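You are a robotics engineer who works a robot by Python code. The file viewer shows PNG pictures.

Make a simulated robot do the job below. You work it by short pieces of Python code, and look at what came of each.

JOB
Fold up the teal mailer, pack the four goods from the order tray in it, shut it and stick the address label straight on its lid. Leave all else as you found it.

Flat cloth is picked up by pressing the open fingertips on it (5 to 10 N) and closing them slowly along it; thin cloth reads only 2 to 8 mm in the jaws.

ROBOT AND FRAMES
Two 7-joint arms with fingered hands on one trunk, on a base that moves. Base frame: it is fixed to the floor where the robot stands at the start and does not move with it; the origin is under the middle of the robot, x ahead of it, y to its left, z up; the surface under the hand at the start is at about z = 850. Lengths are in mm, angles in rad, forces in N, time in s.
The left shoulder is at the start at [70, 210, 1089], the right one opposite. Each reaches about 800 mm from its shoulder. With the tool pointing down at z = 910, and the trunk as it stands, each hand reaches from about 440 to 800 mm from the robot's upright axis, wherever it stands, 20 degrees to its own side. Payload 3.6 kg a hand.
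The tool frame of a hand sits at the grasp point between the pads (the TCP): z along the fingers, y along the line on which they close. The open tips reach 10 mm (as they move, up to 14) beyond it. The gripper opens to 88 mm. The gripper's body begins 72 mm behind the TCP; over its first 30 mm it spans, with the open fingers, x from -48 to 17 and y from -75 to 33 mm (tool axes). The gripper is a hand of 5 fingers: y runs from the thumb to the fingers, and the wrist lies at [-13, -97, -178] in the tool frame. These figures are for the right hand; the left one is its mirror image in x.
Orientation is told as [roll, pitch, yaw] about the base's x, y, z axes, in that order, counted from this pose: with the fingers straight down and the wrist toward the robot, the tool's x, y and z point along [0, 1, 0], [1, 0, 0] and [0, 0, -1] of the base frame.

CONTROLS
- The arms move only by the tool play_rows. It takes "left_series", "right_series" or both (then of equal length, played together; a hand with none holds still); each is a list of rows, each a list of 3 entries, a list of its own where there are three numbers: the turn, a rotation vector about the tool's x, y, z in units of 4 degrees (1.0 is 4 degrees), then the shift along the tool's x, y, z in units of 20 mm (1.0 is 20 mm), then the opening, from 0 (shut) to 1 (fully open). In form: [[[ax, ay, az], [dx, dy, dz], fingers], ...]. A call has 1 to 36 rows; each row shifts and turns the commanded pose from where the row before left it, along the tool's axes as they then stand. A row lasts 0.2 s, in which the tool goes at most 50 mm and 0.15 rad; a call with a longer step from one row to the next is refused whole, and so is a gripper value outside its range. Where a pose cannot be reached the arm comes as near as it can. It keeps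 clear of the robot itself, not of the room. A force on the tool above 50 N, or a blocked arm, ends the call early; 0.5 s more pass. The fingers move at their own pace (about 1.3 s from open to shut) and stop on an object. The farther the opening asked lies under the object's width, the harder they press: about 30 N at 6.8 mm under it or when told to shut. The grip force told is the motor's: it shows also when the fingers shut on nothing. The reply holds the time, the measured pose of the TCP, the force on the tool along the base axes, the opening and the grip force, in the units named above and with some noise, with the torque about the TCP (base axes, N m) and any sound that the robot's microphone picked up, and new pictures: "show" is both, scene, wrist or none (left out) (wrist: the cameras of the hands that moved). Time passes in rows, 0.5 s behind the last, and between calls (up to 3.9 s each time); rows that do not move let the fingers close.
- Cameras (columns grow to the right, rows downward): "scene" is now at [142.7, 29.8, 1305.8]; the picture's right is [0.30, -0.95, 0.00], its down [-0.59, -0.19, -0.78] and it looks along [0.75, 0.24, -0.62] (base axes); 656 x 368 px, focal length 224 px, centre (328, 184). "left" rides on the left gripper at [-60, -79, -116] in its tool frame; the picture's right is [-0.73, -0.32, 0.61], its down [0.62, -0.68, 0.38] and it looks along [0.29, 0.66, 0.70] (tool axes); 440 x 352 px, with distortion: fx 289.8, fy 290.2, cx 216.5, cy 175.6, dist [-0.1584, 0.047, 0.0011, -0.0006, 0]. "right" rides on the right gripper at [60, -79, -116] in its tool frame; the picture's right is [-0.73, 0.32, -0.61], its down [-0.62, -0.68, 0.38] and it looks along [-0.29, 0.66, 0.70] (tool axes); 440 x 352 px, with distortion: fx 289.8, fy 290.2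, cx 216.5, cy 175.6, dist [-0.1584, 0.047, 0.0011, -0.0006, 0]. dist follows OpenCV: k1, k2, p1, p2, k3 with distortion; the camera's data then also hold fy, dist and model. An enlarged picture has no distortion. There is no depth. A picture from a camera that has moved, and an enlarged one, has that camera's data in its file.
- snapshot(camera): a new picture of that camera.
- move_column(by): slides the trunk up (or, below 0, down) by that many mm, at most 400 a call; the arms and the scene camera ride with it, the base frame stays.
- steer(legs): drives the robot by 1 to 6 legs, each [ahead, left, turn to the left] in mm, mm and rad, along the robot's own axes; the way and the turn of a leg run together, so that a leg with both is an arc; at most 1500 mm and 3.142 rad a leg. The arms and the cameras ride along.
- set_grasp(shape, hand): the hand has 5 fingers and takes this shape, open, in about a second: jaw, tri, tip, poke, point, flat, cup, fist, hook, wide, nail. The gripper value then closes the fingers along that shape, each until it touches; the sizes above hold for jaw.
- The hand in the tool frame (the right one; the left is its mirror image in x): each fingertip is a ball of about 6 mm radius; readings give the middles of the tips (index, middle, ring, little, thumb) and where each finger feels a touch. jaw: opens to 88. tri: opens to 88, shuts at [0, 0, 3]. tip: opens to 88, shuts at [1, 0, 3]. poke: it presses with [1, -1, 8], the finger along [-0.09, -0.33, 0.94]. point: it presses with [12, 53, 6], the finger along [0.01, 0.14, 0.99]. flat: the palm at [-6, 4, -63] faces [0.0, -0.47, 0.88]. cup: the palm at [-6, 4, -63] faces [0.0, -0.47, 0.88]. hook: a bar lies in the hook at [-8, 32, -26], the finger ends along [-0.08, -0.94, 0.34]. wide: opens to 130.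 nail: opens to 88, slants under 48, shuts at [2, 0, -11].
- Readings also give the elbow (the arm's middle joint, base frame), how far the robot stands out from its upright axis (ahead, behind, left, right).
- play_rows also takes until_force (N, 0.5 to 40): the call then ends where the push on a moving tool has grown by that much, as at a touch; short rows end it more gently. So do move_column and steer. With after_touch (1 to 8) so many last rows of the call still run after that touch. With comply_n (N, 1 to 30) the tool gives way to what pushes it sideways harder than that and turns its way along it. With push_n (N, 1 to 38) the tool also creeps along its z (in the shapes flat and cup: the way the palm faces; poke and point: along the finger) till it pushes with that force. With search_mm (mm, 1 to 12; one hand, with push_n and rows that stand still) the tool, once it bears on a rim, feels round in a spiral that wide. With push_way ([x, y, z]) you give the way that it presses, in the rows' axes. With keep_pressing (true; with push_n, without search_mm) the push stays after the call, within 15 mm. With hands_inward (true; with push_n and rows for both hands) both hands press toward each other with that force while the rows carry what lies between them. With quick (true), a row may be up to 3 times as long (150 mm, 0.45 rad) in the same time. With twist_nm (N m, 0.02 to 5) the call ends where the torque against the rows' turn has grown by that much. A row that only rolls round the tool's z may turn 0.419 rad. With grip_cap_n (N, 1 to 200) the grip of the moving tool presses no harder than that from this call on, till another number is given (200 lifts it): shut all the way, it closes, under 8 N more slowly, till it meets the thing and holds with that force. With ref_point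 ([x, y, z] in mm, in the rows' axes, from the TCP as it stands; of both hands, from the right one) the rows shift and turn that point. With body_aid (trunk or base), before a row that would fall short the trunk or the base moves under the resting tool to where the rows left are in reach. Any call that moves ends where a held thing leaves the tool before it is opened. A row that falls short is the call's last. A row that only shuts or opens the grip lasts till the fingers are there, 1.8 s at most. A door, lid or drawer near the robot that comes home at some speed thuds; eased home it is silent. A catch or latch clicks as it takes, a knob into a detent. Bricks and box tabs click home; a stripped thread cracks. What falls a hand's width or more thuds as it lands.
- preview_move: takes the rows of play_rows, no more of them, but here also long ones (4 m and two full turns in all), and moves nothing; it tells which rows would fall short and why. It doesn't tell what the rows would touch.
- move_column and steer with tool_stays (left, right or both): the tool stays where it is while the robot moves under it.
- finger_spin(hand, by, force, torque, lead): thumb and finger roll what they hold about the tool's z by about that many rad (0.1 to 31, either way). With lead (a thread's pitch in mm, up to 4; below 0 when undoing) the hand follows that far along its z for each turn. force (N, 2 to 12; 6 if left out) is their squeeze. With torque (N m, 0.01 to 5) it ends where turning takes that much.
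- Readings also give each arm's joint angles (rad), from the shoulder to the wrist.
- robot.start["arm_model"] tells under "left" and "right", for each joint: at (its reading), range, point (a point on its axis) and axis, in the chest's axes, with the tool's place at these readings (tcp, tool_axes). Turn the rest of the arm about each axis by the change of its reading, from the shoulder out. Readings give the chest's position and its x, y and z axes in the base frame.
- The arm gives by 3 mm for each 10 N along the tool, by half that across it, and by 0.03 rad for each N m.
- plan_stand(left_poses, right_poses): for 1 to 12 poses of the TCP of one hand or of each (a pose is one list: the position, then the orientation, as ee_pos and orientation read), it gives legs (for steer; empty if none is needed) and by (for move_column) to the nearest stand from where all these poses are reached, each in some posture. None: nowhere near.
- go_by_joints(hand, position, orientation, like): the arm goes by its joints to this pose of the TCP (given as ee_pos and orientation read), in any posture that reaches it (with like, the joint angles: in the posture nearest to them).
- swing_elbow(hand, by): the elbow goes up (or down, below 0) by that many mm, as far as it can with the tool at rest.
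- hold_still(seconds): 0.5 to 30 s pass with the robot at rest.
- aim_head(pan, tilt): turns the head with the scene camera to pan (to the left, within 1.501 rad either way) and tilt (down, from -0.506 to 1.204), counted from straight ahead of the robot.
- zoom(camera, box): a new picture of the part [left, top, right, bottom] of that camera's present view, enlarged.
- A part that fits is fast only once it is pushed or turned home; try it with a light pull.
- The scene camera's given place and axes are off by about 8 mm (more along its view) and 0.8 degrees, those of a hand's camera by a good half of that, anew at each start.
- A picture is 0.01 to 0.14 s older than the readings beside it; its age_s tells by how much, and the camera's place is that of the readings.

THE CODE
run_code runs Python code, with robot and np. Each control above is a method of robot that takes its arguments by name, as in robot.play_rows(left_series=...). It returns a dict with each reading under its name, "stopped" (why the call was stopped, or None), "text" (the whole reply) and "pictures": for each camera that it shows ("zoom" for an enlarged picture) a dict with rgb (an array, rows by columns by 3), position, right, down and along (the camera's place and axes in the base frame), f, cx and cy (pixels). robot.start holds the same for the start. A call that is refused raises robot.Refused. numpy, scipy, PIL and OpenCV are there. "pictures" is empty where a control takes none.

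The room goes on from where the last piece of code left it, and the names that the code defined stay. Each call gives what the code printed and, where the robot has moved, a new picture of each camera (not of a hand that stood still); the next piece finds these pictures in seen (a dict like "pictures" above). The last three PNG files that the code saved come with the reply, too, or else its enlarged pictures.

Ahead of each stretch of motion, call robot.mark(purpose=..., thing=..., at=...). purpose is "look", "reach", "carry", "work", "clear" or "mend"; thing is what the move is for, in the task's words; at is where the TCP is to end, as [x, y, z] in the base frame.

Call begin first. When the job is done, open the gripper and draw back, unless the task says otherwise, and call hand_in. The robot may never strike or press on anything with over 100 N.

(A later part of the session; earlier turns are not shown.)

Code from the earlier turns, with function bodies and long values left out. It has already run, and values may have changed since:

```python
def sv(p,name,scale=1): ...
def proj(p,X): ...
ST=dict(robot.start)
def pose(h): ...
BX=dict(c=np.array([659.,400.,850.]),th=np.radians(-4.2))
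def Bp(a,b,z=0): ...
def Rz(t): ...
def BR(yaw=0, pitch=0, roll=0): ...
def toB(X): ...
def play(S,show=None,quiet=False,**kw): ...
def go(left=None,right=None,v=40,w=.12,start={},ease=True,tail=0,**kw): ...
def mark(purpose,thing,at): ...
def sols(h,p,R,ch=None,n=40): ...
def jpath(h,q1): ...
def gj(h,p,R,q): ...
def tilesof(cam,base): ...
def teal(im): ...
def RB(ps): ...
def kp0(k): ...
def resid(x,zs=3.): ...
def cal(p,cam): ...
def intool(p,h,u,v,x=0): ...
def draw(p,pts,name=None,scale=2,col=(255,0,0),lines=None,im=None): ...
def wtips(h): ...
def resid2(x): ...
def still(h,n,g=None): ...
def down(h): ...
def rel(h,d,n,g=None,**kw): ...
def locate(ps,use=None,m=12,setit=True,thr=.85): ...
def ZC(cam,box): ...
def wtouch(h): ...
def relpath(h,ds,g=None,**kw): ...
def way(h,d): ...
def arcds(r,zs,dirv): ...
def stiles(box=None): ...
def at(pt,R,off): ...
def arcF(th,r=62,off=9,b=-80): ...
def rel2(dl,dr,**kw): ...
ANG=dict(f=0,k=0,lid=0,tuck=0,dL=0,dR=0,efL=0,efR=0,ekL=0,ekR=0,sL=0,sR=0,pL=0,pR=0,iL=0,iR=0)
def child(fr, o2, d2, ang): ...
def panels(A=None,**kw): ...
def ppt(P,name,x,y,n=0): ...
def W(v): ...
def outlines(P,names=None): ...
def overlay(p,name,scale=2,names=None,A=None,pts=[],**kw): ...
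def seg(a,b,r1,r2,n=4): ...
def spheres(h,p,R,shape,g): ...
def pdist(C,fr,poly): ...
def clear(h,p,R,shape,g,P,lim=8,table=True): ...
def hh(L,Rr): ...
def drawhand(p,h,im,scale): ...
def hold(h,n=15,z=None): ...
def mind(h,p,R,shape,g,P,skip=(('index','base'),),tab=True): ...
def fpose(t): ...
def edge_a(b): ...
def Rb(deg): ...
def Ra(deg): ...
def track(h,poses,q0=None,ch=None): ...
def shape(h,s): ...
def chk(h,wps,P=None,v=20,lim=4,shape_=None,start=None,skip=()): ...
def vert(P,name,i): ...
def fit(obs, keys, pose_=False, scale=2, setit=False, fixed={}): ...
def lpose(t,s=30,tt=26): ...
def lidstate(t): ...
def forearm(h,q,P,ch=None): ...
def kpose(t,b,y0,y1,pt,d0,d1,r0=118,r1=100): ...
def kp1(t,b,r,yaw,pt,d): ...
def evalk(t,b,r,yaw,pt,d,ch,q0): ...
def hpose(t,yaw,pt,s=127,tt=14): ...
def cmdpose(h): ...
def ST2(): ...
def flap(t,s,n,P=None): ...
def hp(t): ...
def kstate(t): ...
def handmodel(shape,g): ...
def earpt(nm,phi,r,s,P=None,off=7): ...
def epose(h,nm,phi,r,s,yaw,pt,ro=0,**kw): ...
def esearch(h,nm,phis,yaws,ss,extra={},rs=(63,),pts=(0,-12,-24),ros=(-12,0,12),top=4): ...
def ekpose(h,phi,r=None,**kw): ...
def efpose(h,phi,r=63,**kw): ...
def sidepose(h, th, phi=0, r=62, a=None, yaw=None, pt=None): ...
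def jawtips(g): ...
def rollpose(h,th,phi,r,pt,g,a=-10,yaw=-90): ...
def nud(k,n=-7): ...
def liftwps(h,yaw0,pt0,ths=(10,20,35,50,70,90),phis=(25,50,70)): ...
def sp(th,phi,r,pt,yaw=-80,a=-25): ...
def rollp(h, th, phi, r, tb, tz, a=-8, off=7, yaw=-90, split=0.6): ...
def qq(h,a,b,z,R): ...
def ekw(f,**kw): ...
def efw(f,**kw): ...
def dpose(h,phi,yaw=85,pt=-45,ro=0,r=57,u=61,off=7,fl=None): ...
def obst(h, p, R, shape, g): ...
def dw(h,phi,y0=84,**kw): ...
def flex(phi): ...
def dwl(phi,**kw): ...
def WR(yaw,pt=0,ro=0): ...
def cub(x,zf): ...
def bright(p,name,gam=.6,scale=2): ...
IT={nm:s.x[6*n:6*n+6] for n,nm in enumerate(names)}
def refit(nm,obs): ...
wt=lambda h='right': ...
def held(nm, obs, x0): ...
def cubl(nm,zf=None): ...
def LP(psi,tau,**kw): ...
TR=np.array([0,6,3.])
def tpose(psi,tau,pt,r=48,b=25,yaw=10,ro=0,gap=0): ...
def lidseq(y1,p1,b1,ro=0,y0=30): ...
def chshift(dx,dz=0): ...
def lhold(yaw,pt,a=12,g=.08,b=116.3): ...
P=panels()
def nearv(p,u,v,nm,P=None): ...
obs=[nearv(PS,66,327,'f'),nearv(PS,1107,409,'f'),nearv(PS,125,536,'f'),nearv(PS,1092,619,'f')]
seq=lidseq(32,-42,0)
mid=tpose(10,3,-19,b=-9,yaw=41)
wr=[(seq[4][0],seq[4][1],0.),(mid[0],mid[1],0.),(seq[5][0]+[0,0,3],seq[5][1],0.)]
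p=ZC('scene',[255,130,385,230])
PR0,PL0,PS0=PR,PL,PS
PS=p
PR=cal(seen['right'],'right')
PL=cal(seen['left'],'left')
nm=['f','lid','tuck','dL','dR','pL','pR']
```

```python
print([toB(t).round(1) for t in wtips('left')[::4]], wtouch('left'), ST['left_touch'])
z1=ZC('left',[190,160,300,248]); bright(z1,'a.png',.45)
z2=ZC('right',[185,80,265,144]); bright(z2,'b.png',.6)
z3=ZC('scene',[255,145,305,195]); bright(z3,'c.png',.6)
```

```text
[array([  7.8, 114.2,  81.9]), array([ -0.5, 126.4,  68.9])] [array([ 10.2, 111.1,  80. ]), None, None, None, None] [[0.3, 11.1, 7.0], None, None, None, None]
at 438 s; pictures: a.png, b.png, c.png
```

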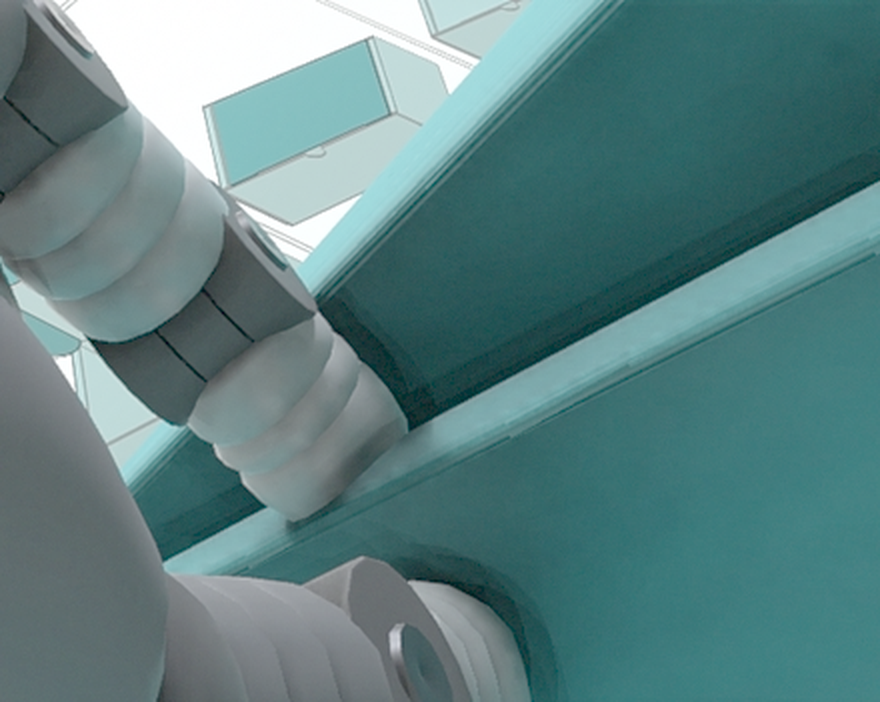

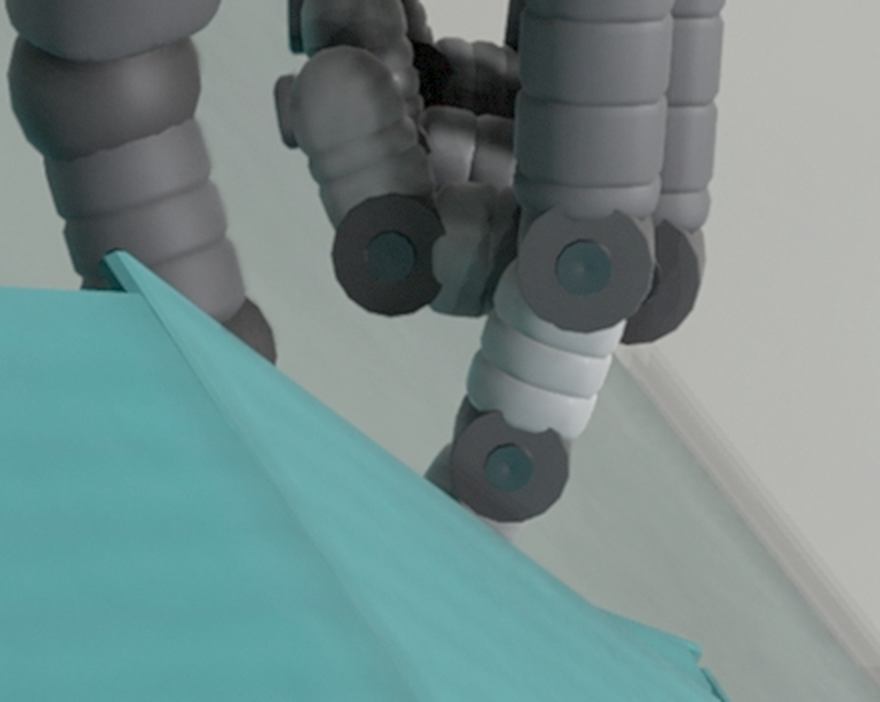

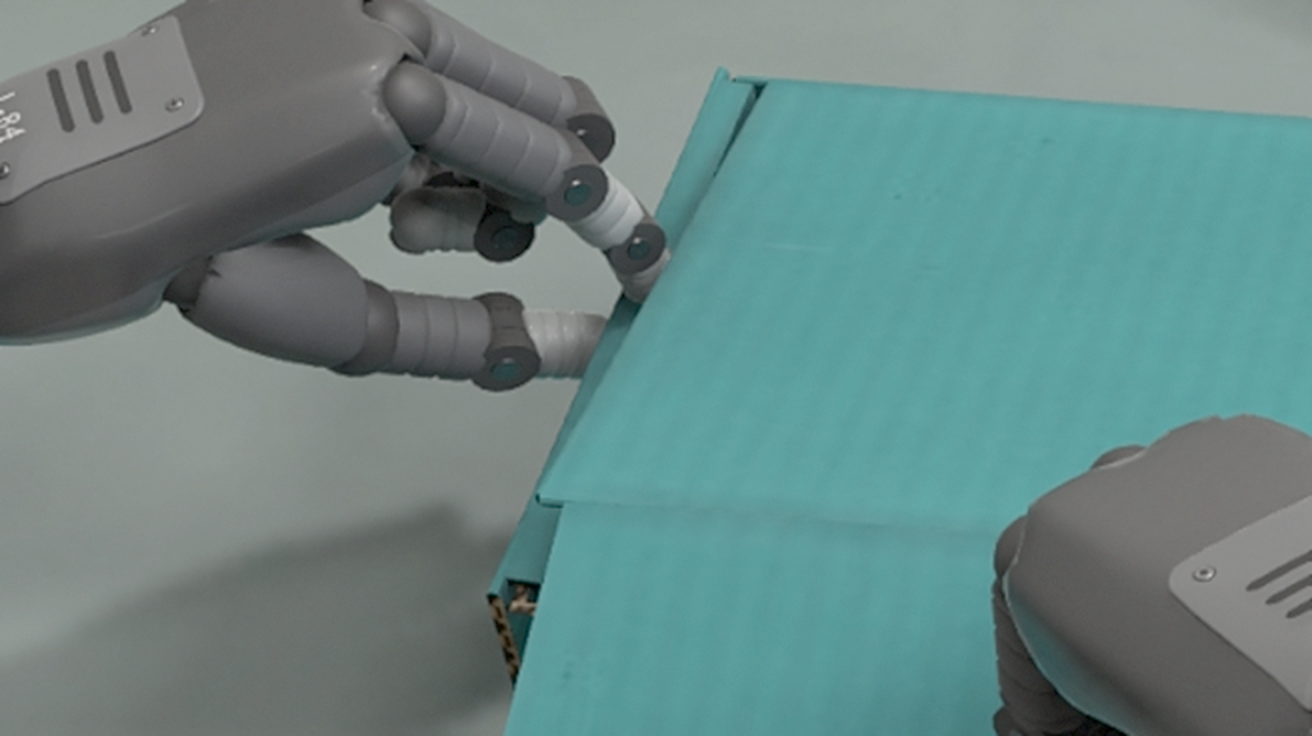

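```python
print(toB(pose('left')[0]).round(1), toB(cmdpose('left')[0]).round(1), ST['left_force'], ST['left_ft_torque'])
print(toB(pose('right')[0]).round(1), toB(cmdpose('right')[0]).round(1), ST['right_force'], toB(wr[-1][0]).round(1))
```

```text
[  3.2 122.   77.6] [  4.1 121.3  72. ] [-1.1, -1.7, 21.1] [-0.18, -0.06, -0.11]
[-127.4   -3.3   92.4] [-127.3   -3.2   90.7] [0.4, -0.1, 5.4] [-126.5   -4.5   94.3]
at 438 s; pictures: none, as the robot has not moved
```

```python
mark('mend','teal mailer (hold it down)',Bp(7,127,78))
r=relpath('left',[(0,0,5),(0,.5,5),(1,3.5,2.5)])
print([toB(t).round(1) for t in wtips('left')[::4]], wtouch('left'), ST['right_force'])
p=ZC('scene',[255,130,385,230]); overlay(p,'a.png',names=['f','k','lid','tuck','pL','pR'],k=90,lid=88,tuck=5)
```

```text
t 439.8 stopped: None {'left_touch': [[-0.2, 7.0, 6.4], None, None, None, [-2.7, -8.0, 5.9]], 'right_touch': [[4.5, 1.5, 5.9], None, None, None, None], "left joints allow a turn about the tool's z of": [0.524, -0.698]}
l B [  6.3 124.8  81.1] rpy [ -0.2 -42.3 -58.7] F [ 0.1 -3.8  3.6] w 8.8 g 0.1 mar [2.03 1.08 1.67 1.06 0.47 0.51 1.55] {'left_touch': [[-0.2, 7.0, 6.4], None, None, None, [-2.7, -8.0, 5.9]]}
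[array([  9. , 120.4,  84.3]), array([  2.5, 131.2,  71.9])] [array([ 11.1, 116.6,  81.1]), None, None, None, array([  3. , 125.1,  71.4])] [0.1, 2.0, 2.3]
at 440 s; pictures: scene, a.png
```

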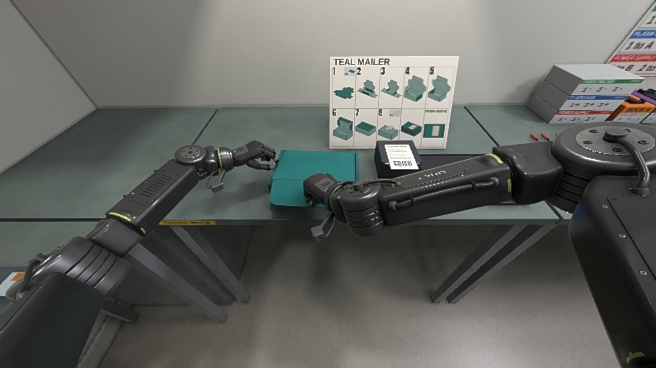

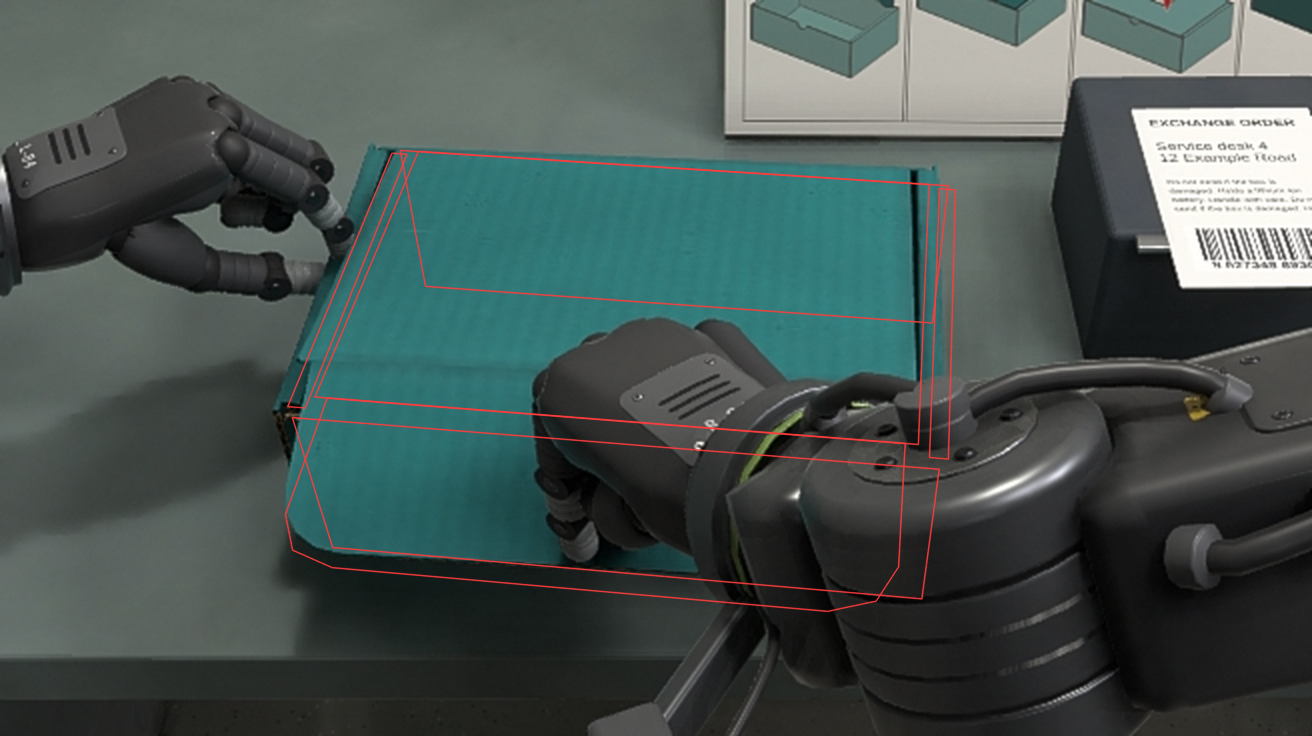

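```python
PS=p; sv(PS,'a.png',2)
PR=cal(robot.snapshot(camera='right')['pictures']['right'],'right'); PL=cal(robot.snapshot(camera='left')['pictures']['left'],'left')
overlay(PL,'b.png',names=['f','lid','tuck','sL'],k=90,lid=81,tuck=27); overlay(PR,'c.png',names=['f','lid','tuck','sL'],k=90,lid=81,tuck=27)
```

```text
at 443 s; pictures: a.png, b.png, c.png
```

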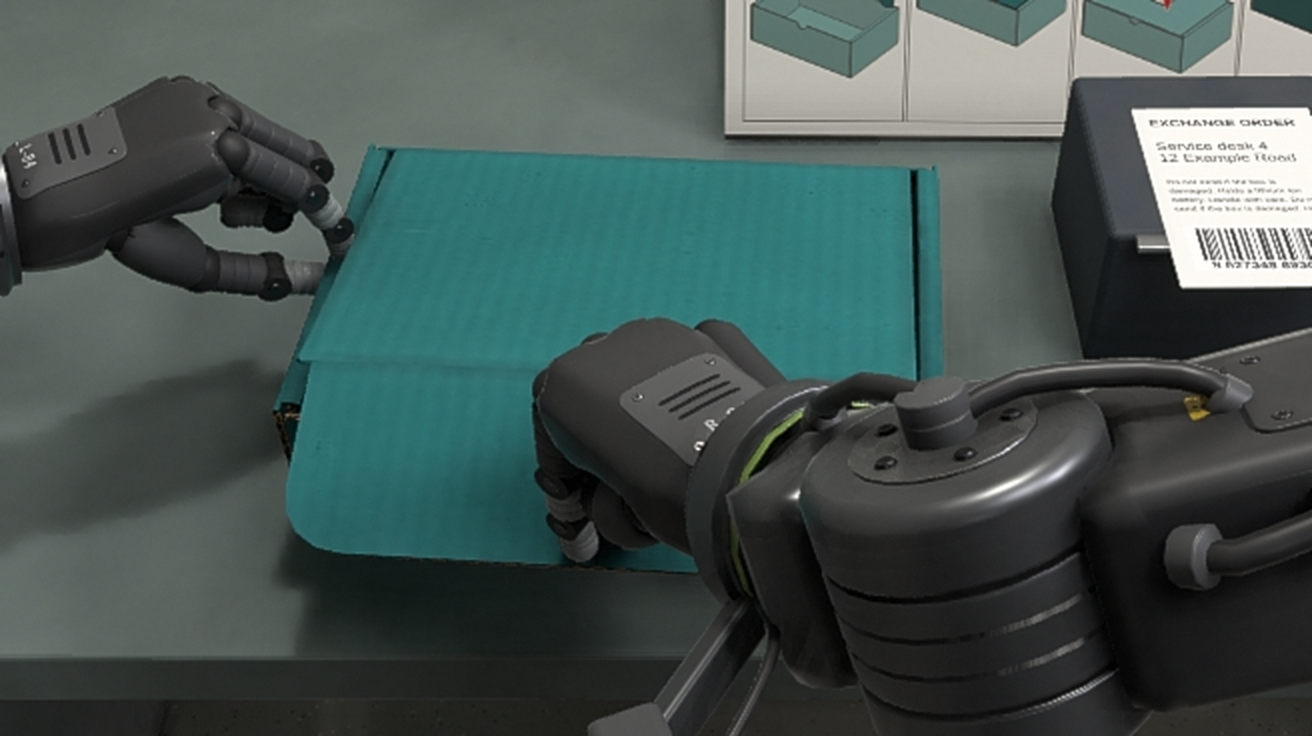

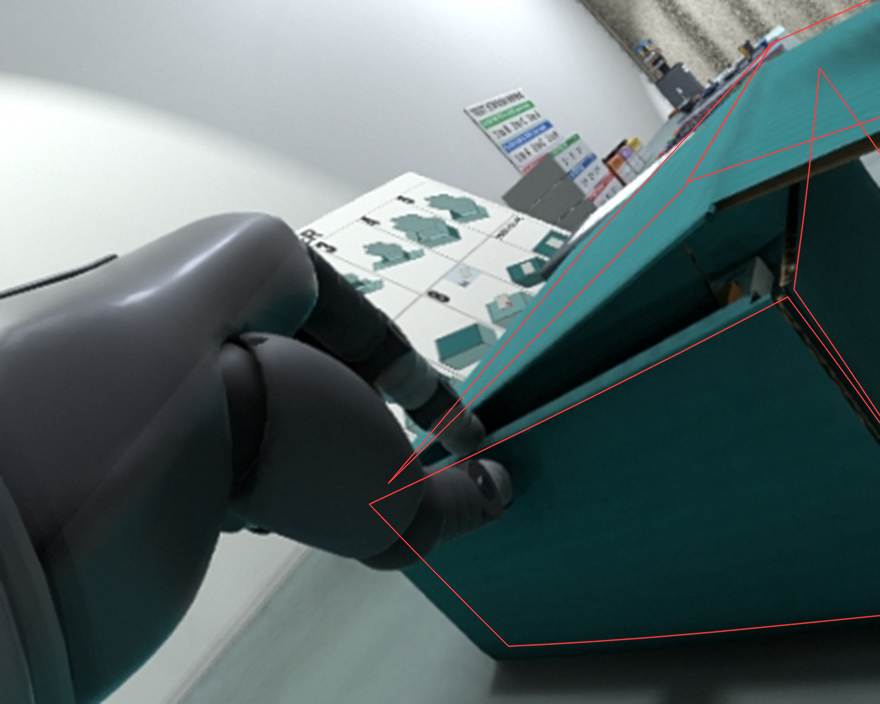

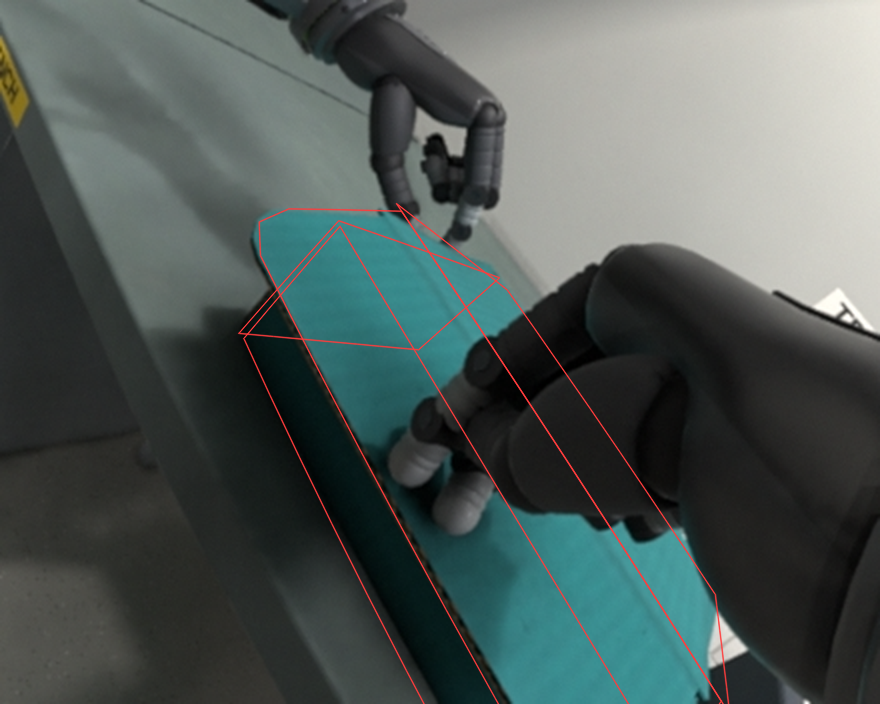

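```python
ANG.update(k=90,lid=83,tuck=20)
P=panels()
for i in range(4): print(i,vert(P,'sL',i).round(1),vert(P,'sR',i).round(1),vert(P,'lid',i).round(1))
obs=[nearv(PS,373,147,'sL'),nearv(PS,934,168,'sR'),nearv(PS,275,410,'sL'),nearv(PS,395,150,'lid'),nearv(PS,912,170,'lid'),nearv(PS,300,360,'lid'),nearv(PL,499,658,'sL'),nearv(PL,778,299,'sL'),nearv(PL,714,208,'tuck'),nearv(PR,243,328,'sL')]
print([o[3:] for o in obs])
fit(obs,['lid','k'],pose_=True)
fit(obs,['lid','k','tilt'],pose_=True)
print(ST['right_fingertips'],ST['right_grip_width'])
```

```text
0 [ 78.  117.8   1.2] [ -78.  -117.8    1.2] [  76.3 -107.    78.4]
1 [ 78.  117.8  78.4] [ -78.  -117.8   78.4] [ -72.1 -107.    96.6]
2 [-78.  117.8  78.4] [  78.  -117.8   78.4] [-72.1 107.   96.6]
3 [-78.  117.8   1.2] [  78.  -117.8    1.2] [ 76.3 107.   78.4]
[('sL', 1), ('sR', 2), ('sL', 2), ('lid', 3), ('lid', 0), ('lid', 2), ('sL', 0), ('sL', 2), ('tuck', 7), ('sL', 3)]
{'lid': 82.2, 'k': 90.8} pose [5.   5.71 2.08] res mm [1.2 0.3 1.  1.5 1.5 2.7 2.5 1.3 2.  2.6]
{'lid': 82.3, 'k': 90.7, 'tilt': -0.2} pose [4.99 5.73 2.14] res mm [1.  0.1 0.9 1.5 1.6 2.3 2.7 1.2 2.4 2.6]
[[5.8, -1.8, 1.9], [-7.5, -8.3, -1.7], [-20.7, -5.3, -52.0], [-30.6, -6.4, -56.1], [-1.0, 14.8, -6.3]] 0.0
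at 443 s; pictures: none, as the robot has not moved
```

```python
fit(obs,['lid','k'],pose_=True,setit=True)
r=relpath('left',[(0,0,3),(0,0,2.5)])
print([toB(t).round(1) for t in wtips('left')[::4]], wtouch('left'), ST['right_force'])
PS=ZC('scene',[255,130,385,230]); overlay(PS,'a.png',names=['lid','tuck','sL','sR'])
PL=cal(robot.snapshot(camera='left')['pictures']['left'],'left'); overlay(PL,'b.png',names=['f','lid','tuck','sL'])
```

```text
{'lid': 82.2, 'k': 90.8} pose [5.   5.71 2.08] res mm [1.2 0.3 1.  1.5 1.5 2.7 2.5 1.3 2.  2.6]
t 445.8 stopped: None {"left joints allow a turn about the tool's z of": [0.524, -0.698]}
l B [  5.1 121.1  86.6] rpy [ -0.2 -42.2 -60.6] F [-0.   0.1  0.1] w 8.6 g 0.1 mar [2.03 1.09 1.67 1.08 0.48 0.52 1.57] {}
[array([ 10.6, 112.5,  90.5]), array([  1.9, 126.2,  78.9])] [] [-0.7, 0.3, 1.2]
at 447 s; pictures: scene, left, a.png, b.png
```

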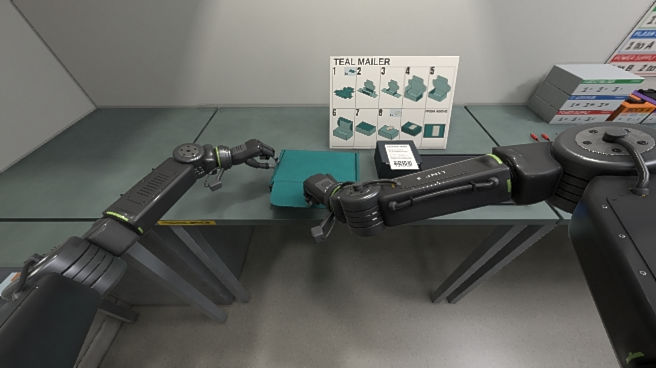

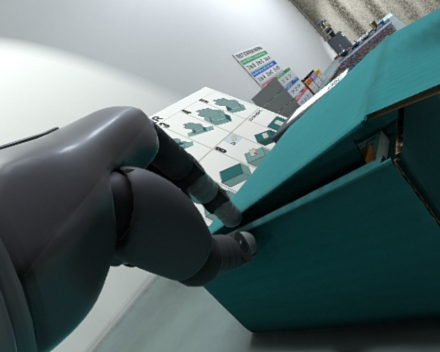

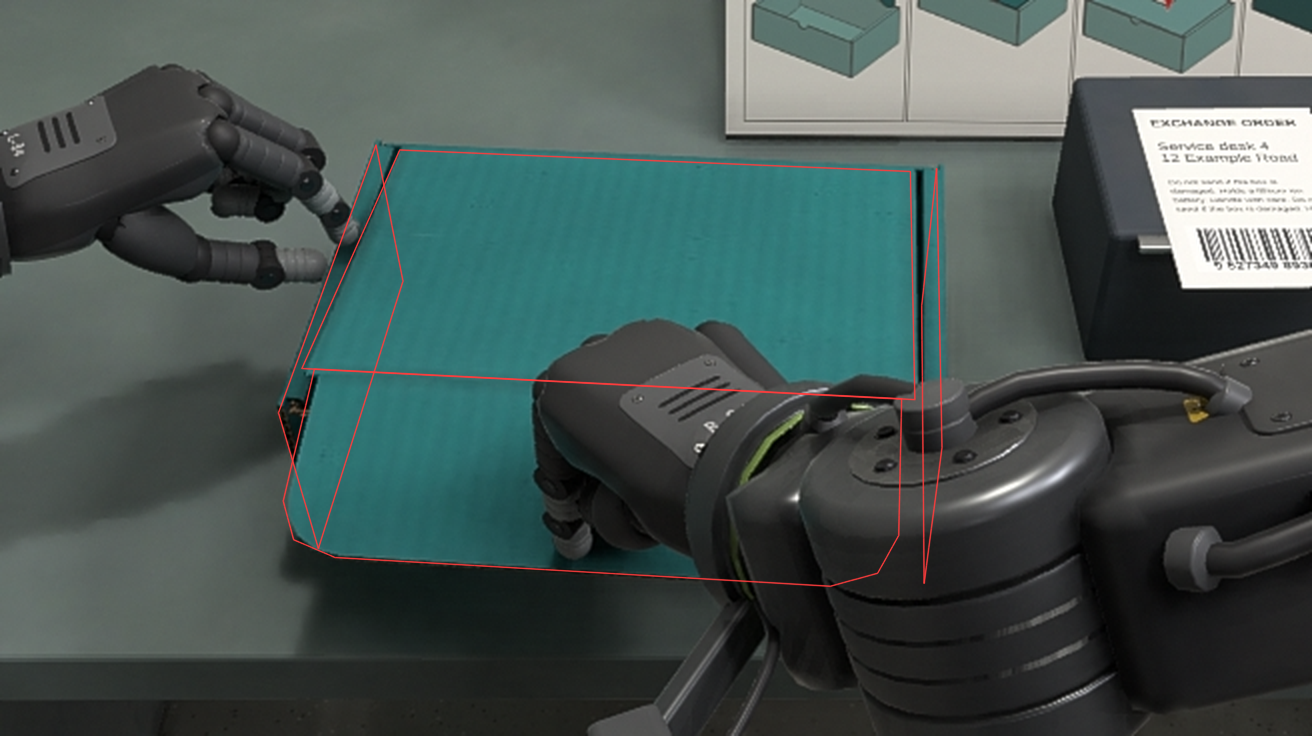

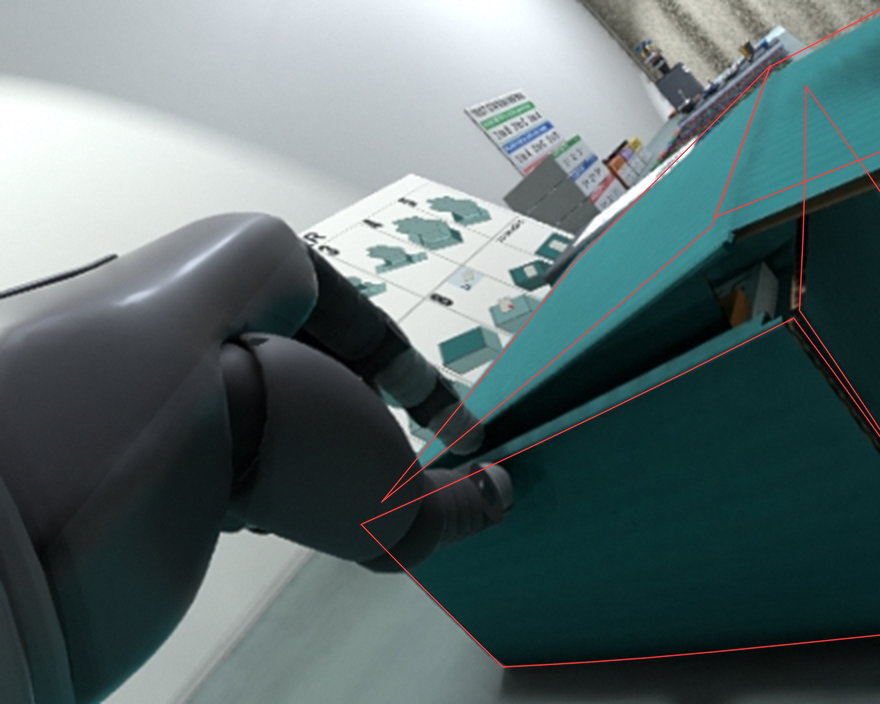

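```python
ANG.update(lid=83.5,tuck=18)
obs=[nearv(PS,377,144,'sL'),nearv(PS,940,167,'sR'),nearv(PS,280,404,'sL'),nearv(PS,401,147,'lid'),nearv(PS,917,169,'lid'),nearv(PS,304,372,'lid'),nearv(PL,503,666,'sL'),nearv(PL,790,322,'sL'),nearv(PL,731,236,'tuck')]
fit(obs,['lid','k'],pose_=True,setit=True)
t=toB(wtips('left')[0]); print(t, toB(wtips('left')[4]))
p,R=pose('left'); d=Rz(BX['th'])@np.array([0,118.2-t[1],0])
mark('mend','teal mailer (hold it down)',p+d+[0,0,-9])
r=go(left=[(p+d+[0,0,-1.5],),(p+d+[0,0,-14],)],v=4,ease=False,until_force=3)
print([toB(t).round(1) for t in wtips('left')[::4]], wtouch('left'))
if r['stopped']:
    r=play(still('left',4),push_n=20,push_way=down('left'),keep_pressing=True); print('touch',wtouch('left'),[toB(t).round(1) for t in wtips('left')[::4]])
PS=ZC('scene',[255,130,385,230]); overlay(PS,'a.png',names=['lid','tuck','sL','sR'])
z1=ZC('left',[190,160,300,248]); bright(z1,'b.png',.45)
```

```text
{'lid': 84.1, 'k': 90.5} pose [ 0.73 -0.61 -0.19] res mm [0.6 0.8 2.2 0.5 2.1 0.9 0.8 0.5 1.3]
[  9.52 113.13  90.49] [  0.74 126.78  78.89]
t 449.5 stopped: stopped in row 5 (left hand): the force on the tool changed by as much as was asked; the commanded pose now lies on the row's line, as far along as the tool got {'left_touch': [[-0.5, 8.5, 7.2], None, None, None, None], 'right_touch': [[4.9, 3.2, 1.6], None, None, None, None], "left joints allow a turn about the tool's z of": [0.524, -0.698], 'stopped in row 5 (left hand)': "the force on the tool changed by as much as was asked; the commanded pose now lies on the row's line, as far along as the tool got"}
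l B [  4.7 127.4  80.2] rpy [ -0.2 -42.3 -60.4] F [-0.6  0.4  0.7] w 8.9 g 0.0 mar [2.04 1.08 1.69 1.05 0.48 0.5  1.55] {'left_touch': [[-0.5, 8.5, 7.2], None, None, None, None]}
[array([  9.1, 119.8,  84.1]), array([  1.5, 132.4,  72.5])] [array([  9.7, 117.4,  80.6]), None, None, None, None]
t 451.1 stopped: None {'left_mean force': [-2.66, 3.11, 11.3], 'left_still pressing with': 20, 'left_touch': [[0.5, 14.8, 10.3], None, None, None, None], 'right_mean force': [-0.17, -0.09, 0.51], "left joints allow a turn about the tool's z of": [0.524, -0.698]}
l B [  1.5 130.2  77.4] rpy [  0.2 -43.  -60.6] F [-3.7  3.3 16.3] w 8.8 g 0.1 mar [2.05 1.07 1.71 1.03 0.47 0.48 1.52] {'left_touch': [[0.5, 14.8, 10.3], None, None, None, None]}
touch [array([ 10.7, 114.9,  80. ]), None, None, None, None] [array([  7.9, 119.2,  84.1]), array([ -1.6, 135.2,  69.6])]
at 453 s; pictures: scene, left, a.png, b.png
```

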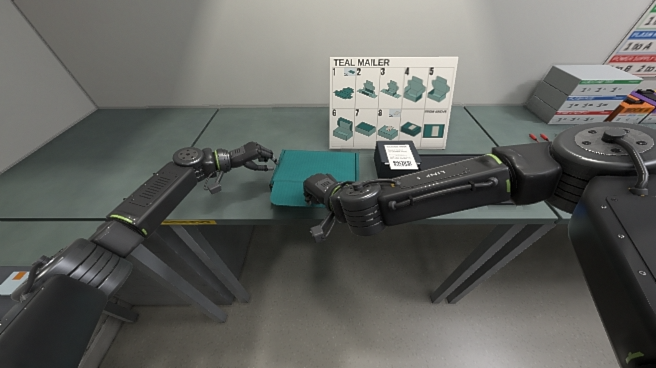

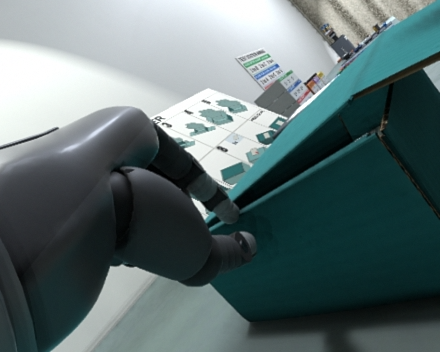

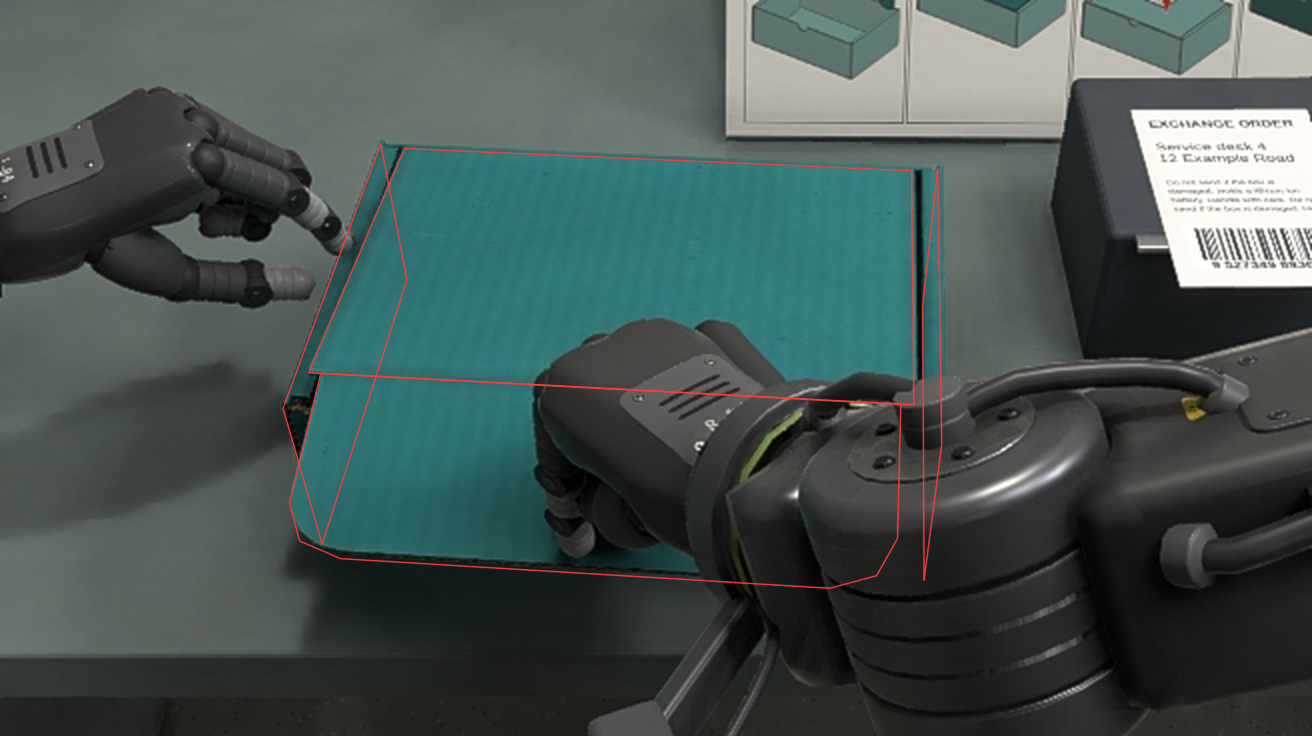

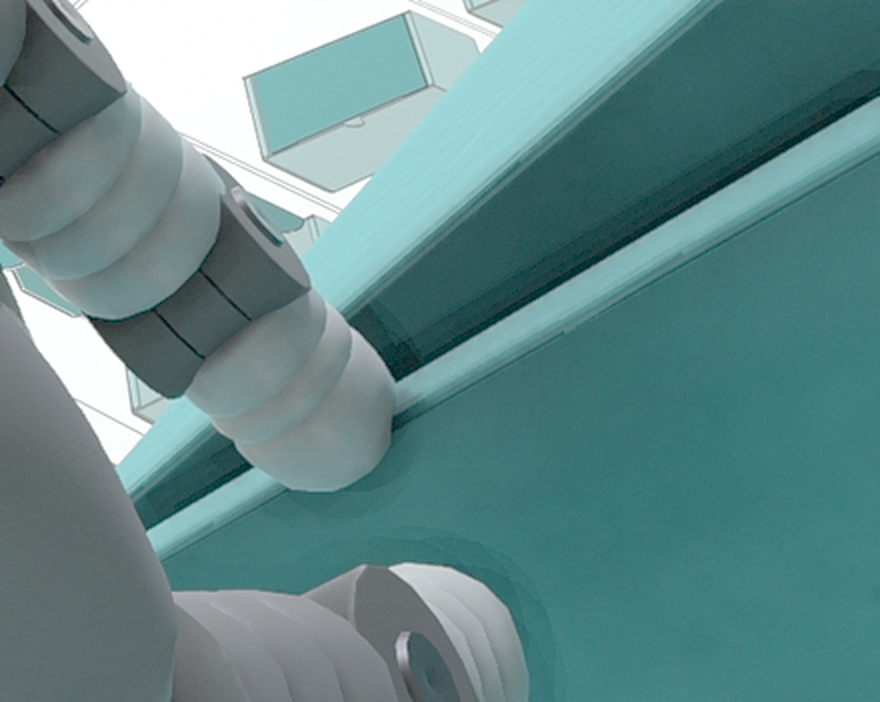

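```python
print(TR, ST['right_fingertips'])
def rtip():
    P=panels(); fr=P['tuck'][0]; return [np.array([(toB(t)-fr[0])@fr[i] for i in(1,2,3)]).round(1) for t in np.array(wtips('right'))[[0,1,4]]]
print(rtip())
p,R=pose('right'); fr=panels()['tuck'][0]; print('TR r',(toB(p+R@np.array(TR))-fr[0])@fr[1])
def tpose(psi,tau,pt,r=48,b=25,yaw=10,ro=0,gap=0,g=.04):
    P=LP(psi,tau); R=BR(yaw,pt,ro); fr,poly=P['tuck']; off=7.
    for _ in range(6):
        p=at(W(ppt(P,'tuck',r,b,-off)),R,TR)
        d=min((pdist(C,fr,poly)-rr_).min() for k,(C,rr_) in spheres('right',p,R,'tri',g).items() if k in('thumb','index','others'))
        off+=gap-d
    return p,R,P,off
K=[(3,22,-25,53,39),(2,35,-30,52,37),(3,50,-36,51,34),(6,72,-42,50,32),(12,81,-42,50,32),(20,90,-42,50,32),(29,99,-42,50,32),(29.5,105,-42,50,32),(23,101,-42,50,32)]
S2=[tpose(ps,ta,pt,r=r_,b=0,yaw=y) for ps,ta,pt,r_,y in K]
for k,s in zip(K,S2): print(k,toB(s[0]).round(1),clear('right',s[0],s[1],'tri',.04,s[2],lim=4), 'wall gap',round(float((pdist(np.array([ppt(s[2],'f',76.7,30)]),*s[2]['tuck'])).min()),1))
print(toB(p).round(1), track('right',[(s[0],s[1]) for s in S2])[0])
```

```text
[0. 6. 3.] [[5.8, -0.8, 1.9], [-9.3, -9.9, -3.4], [-21.6, -3.8, -54.2], [-30.9, -4.7, -58.6], [-0.2, 16.8, -5.9]]
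[array([ 63.9,   0.4, -10.4]), array([ 62. , -17.9, -11.6]), array([ 47.1,   4.4, -20.9])]
TR r 54.89976394095416
(3, 22, -25, 53, 39) [-131.4   -4.2   78.1] [('thumb', 'tuck', 0), ('others', 'tuck', 1)] wall gap 5.1
(2, 35, -30, 52, 37) [-127.2   -4.    62.8] [('thumb', 'tuck', 2), ('others', 'tuck', 0)] wall gap 0.8
(3, 50, -36, 51, 34) [-120.8   -3.7   54.9] [('others', 'tuck', 0)] wall gap 0.6
(6, 72, -42, 50, 32) [-108.6   -3.4   51.2] [('others', 'tuck', 0)] wall gap -0.1
(12, 81, -42, 50, 32) [-104.1   -3.4   65.1] [('others', 'tuck', 0)] wall gap 2.2
(20, 90, -42, 50, 32) [-97.6  -3.4  84.7] [('others', 'tuck', 0)] wall gap 3.1
(29, 99, -42, 50, 32) [-87.9  -3.4 106.1] [('others', 'tuck', 0)] wall gap 4.8
(29.5, 105, -42, 50, 32) [-83.3  -3.4 104.8] [('others', 'tuck', 0)] wall gap 7.5
(23, 101, -42, 50, 32) [-88.8  -3.4  88.6] [('others', 'tuck', 0)] wall gap 3.7
[-134.1   -4.    90.9] [(0.43, 4, 0, 0.0), (0.42, 6, 0, 0.0), (0.4, 6, 0, 0.0), (0.46, 6, 0, 0.0), (0.47, 6, 0, 0.0), (0.46, 6, 0, 0.0), (0.45, 6, 0, 0.0), (0.47, 6, 0, 0.0), (0.5, 6, 0, 0.0)]
at 453 s; pictures: none, as the robot has not moved
```

```python
mark('work','teal mailer (fold the tuck)',S2[3][0])
r=play({'right_series':[[[0,0,0],[0,0,0],.05]]*2}); print(ST['right_fingertips'],rtip(),wtouch('right'))
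ft=np.array(ST['right_fingertips'])
if ft[4,1]<-3 and ft[0,1]>3:
    r=go(right=[(s[0],s[1],.05) for s in S2[:4]],v=7,w=.06)
    print(ST['left_force'],wtouch('left'),wtouch('right'),ST['right_fingertips'])
    ANG.update(lid=84,tuck=72)
PS=ZC('scene',[255,130,385,230]); overlay(PS,'a.png',names=['f','lid','tuck','sL','sR'])
PR=cal(robot.snapshot(camera='right')['pictures']['right'],'right'); PL=cal(robot.snapshot(camera='left')['pictures']['left'],'left')
overlay(PL,'b.png',names=['f','lid','tuck','sL']); overlay(PR,'c.png',names=['f','lid','tuck','sL'])
```

```text
t 459.1 stopped: None {'left_mean force': [0.34, -2.43, 20.64], 'left_still pressing with': 20, 'left_touch': [[0.5, 9.7, 8.3], None, None, None, None], 'right_mean force': [-0.27, -0.03, 0.47], "right joints allow a turn about the tool's z of": [0.524, -3.491]}
r B [-134.3   -4.9   91.3] rpy [ -0.2 -22.   39.9] F [ 0.1 -0.4  0.8] w 0.0 g 0.1 mar [1.33 0.89 0.63 0.42 2.54 0.48 1.43] {}
[[5.7, -0.2, 1.0], [-7.7, -6.9, -3.9], [-21.1, -5.9, -46.0], [-30.1, -6.2, -52.6], [1.0, 13.9, -7.1]] [array([ 63.6,  -0.4, -11.8]), array([ 60.8, -15.8, -13.3]), array([ 50.3,   2.5, -22. ])] []
at 459 s; pictures: scene, a.png, b.png, c.png
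```

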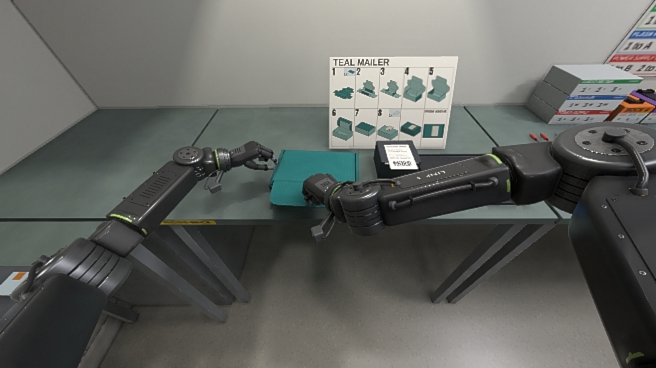

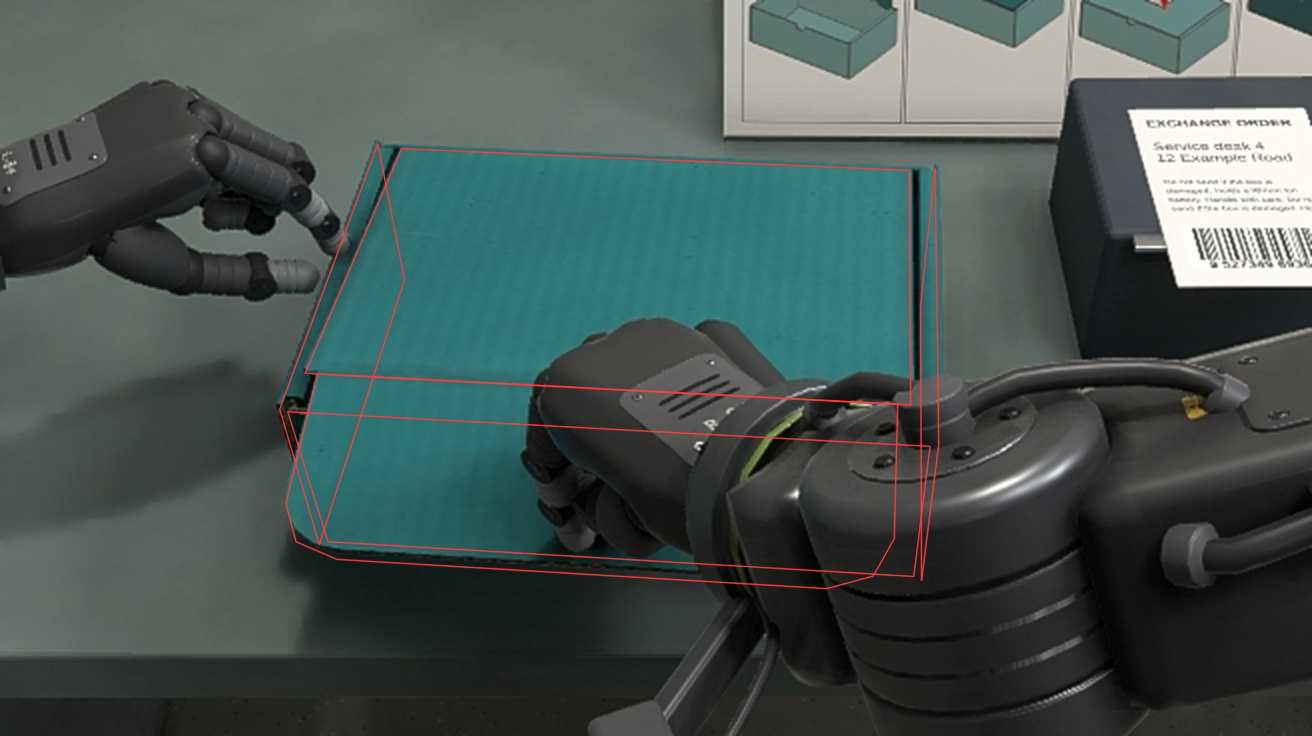

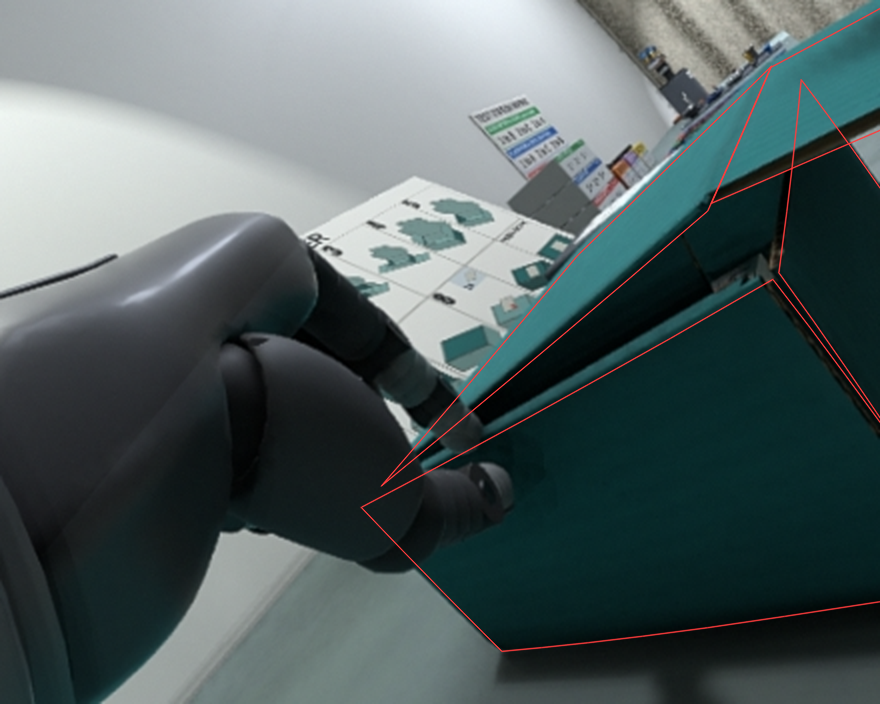

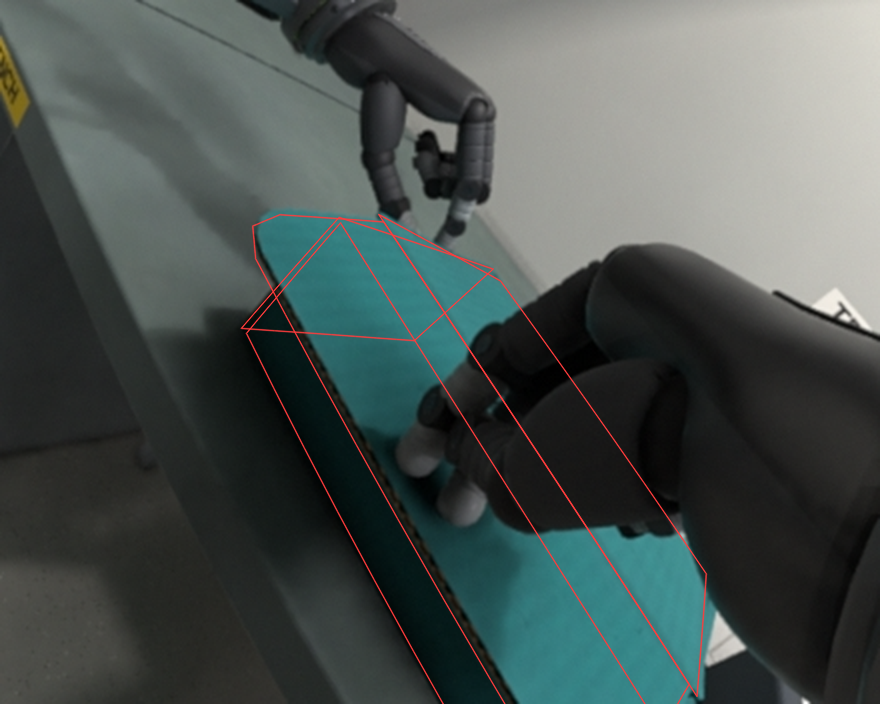

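```python
ANG.update(lid=84,tuck=15)
p,R=pose('right')
for g in(.05,.15,.25,.3):
    for up in(0,6,10):
        pp=p+Rz(BX['th'])@np.array([8,0,up])
        print(g,up,clear('right',pp,R,'tri',g,panels(),lim=6))
sn=robot.snapshot(camera='right'); print({k:v for k,v in sn.items() if 'right_f' in k})
```

```text
0.05 0 [('thumb', 'tuck', -5), ('index', 'tuck', 0), ('others', 'tuck', -1)]
0.05 6 [('thumb', 'tuck', 1), ('others', 'tuck', 5)]
0.05 10 [('thumb', 'tuck', 5)]
0.15 0 [('thumb', 'tuck', -6), ('index', 'tuck', 1), ('others', 'tuck', 0)]
0.15 6 [('thumb', 'tuck', 0), ('others', 'tuck', 6)]
0.15 10 [('thumb', 'tuck', 4)]
0.25 0 [('thumb', 'tuck', -7), ('index', 'tuck', 3), ('others', 'tuck', 1)]
0.25 6 [('thumb', 'tuck', -1)]
0.25 10 [('thumb', 'tuck', 3)]
0.3 0 [('thumb', 'tuck', -8), ('index', 'tuck', 3), ('others', 'tuck', 2)]
0.3 6 [('thumb', 'tuck', -2)]
0.3 10 [('thumb', 'tuck', 2)]
{}
at 459 s; pictures: none, as the robot has not moved
```

```python
mark('mend','teal mailer (tuck)',p+Rz(BX['th'])@np.array([8,0,5]))
r=relpath('right',[(3,0,3),(3,0,2),(2,0,0),(0,0,0),(0,0,0)],g=[.3,.3,.3,.06,.06])
print(ST['right_fingertips'],rtip(),wtouch('right'),ST['left_force'],wtouch('left'))
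```

```text
t 460.8 stopped: None {'left_mean force': [1.11, -4.05, 21.25], 'left_still pressing with': 20, 'left_touch': [[1.4, 11.0, 9.2], None, None, None, None], 'right_mean force': [-0.35, -0.21, 0.65], "right joints allow a turn about the tool's z of": [1.745, -3.491]}
r B [-126.9   -5.3   94.1] rpy [ -0.2 -22.   39.9] F [-0.9  0.4  0.6] w 4.2 g 0.0 mar [1.32 0.9  0.63 0.43 2.52 0.5  1.44] {}
[[6.1, -2.2, -1.3], [-8.0, -2.9, -4.4], [-21.1, -5.9, -46.0], [-30.1, -6.2, -52.6], [0.4, 9.7, -5.2]] [array([ 58.5,  -2.2, -11.5]), array([ 50.5, -14.2, -12.9]), array([ 46.3,  -0.4, -17.7])] [] [2.0, -5.0, 22.0] [array([ 11.4, 115.5,  81.2]), None, None, None, None]
at 461 s; pictures: scene, right
```

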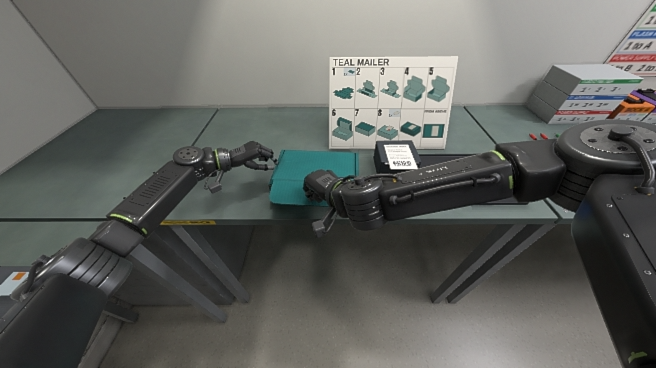

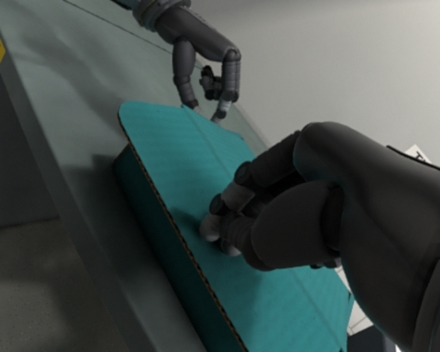

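```python
z=ZC('right',[170,160,300,264]); bright(z,'a.png',.6)
r=robot.preview_move(right_series=[[[0,0,0],[0,0,0],.06]]); print(r['text'])
```

```text
every row is in reach
right fingertips at the last pose, as now bent (base frame): [[451.0, 239.0, 946.0], [456.0, 226.0, 949.0], [448.0, 205.0, 986.0], [450.0, 196.0, 992.0], [462.0, 239.0, 954.0]]
at 461 s; pictures: scene, a.png
```

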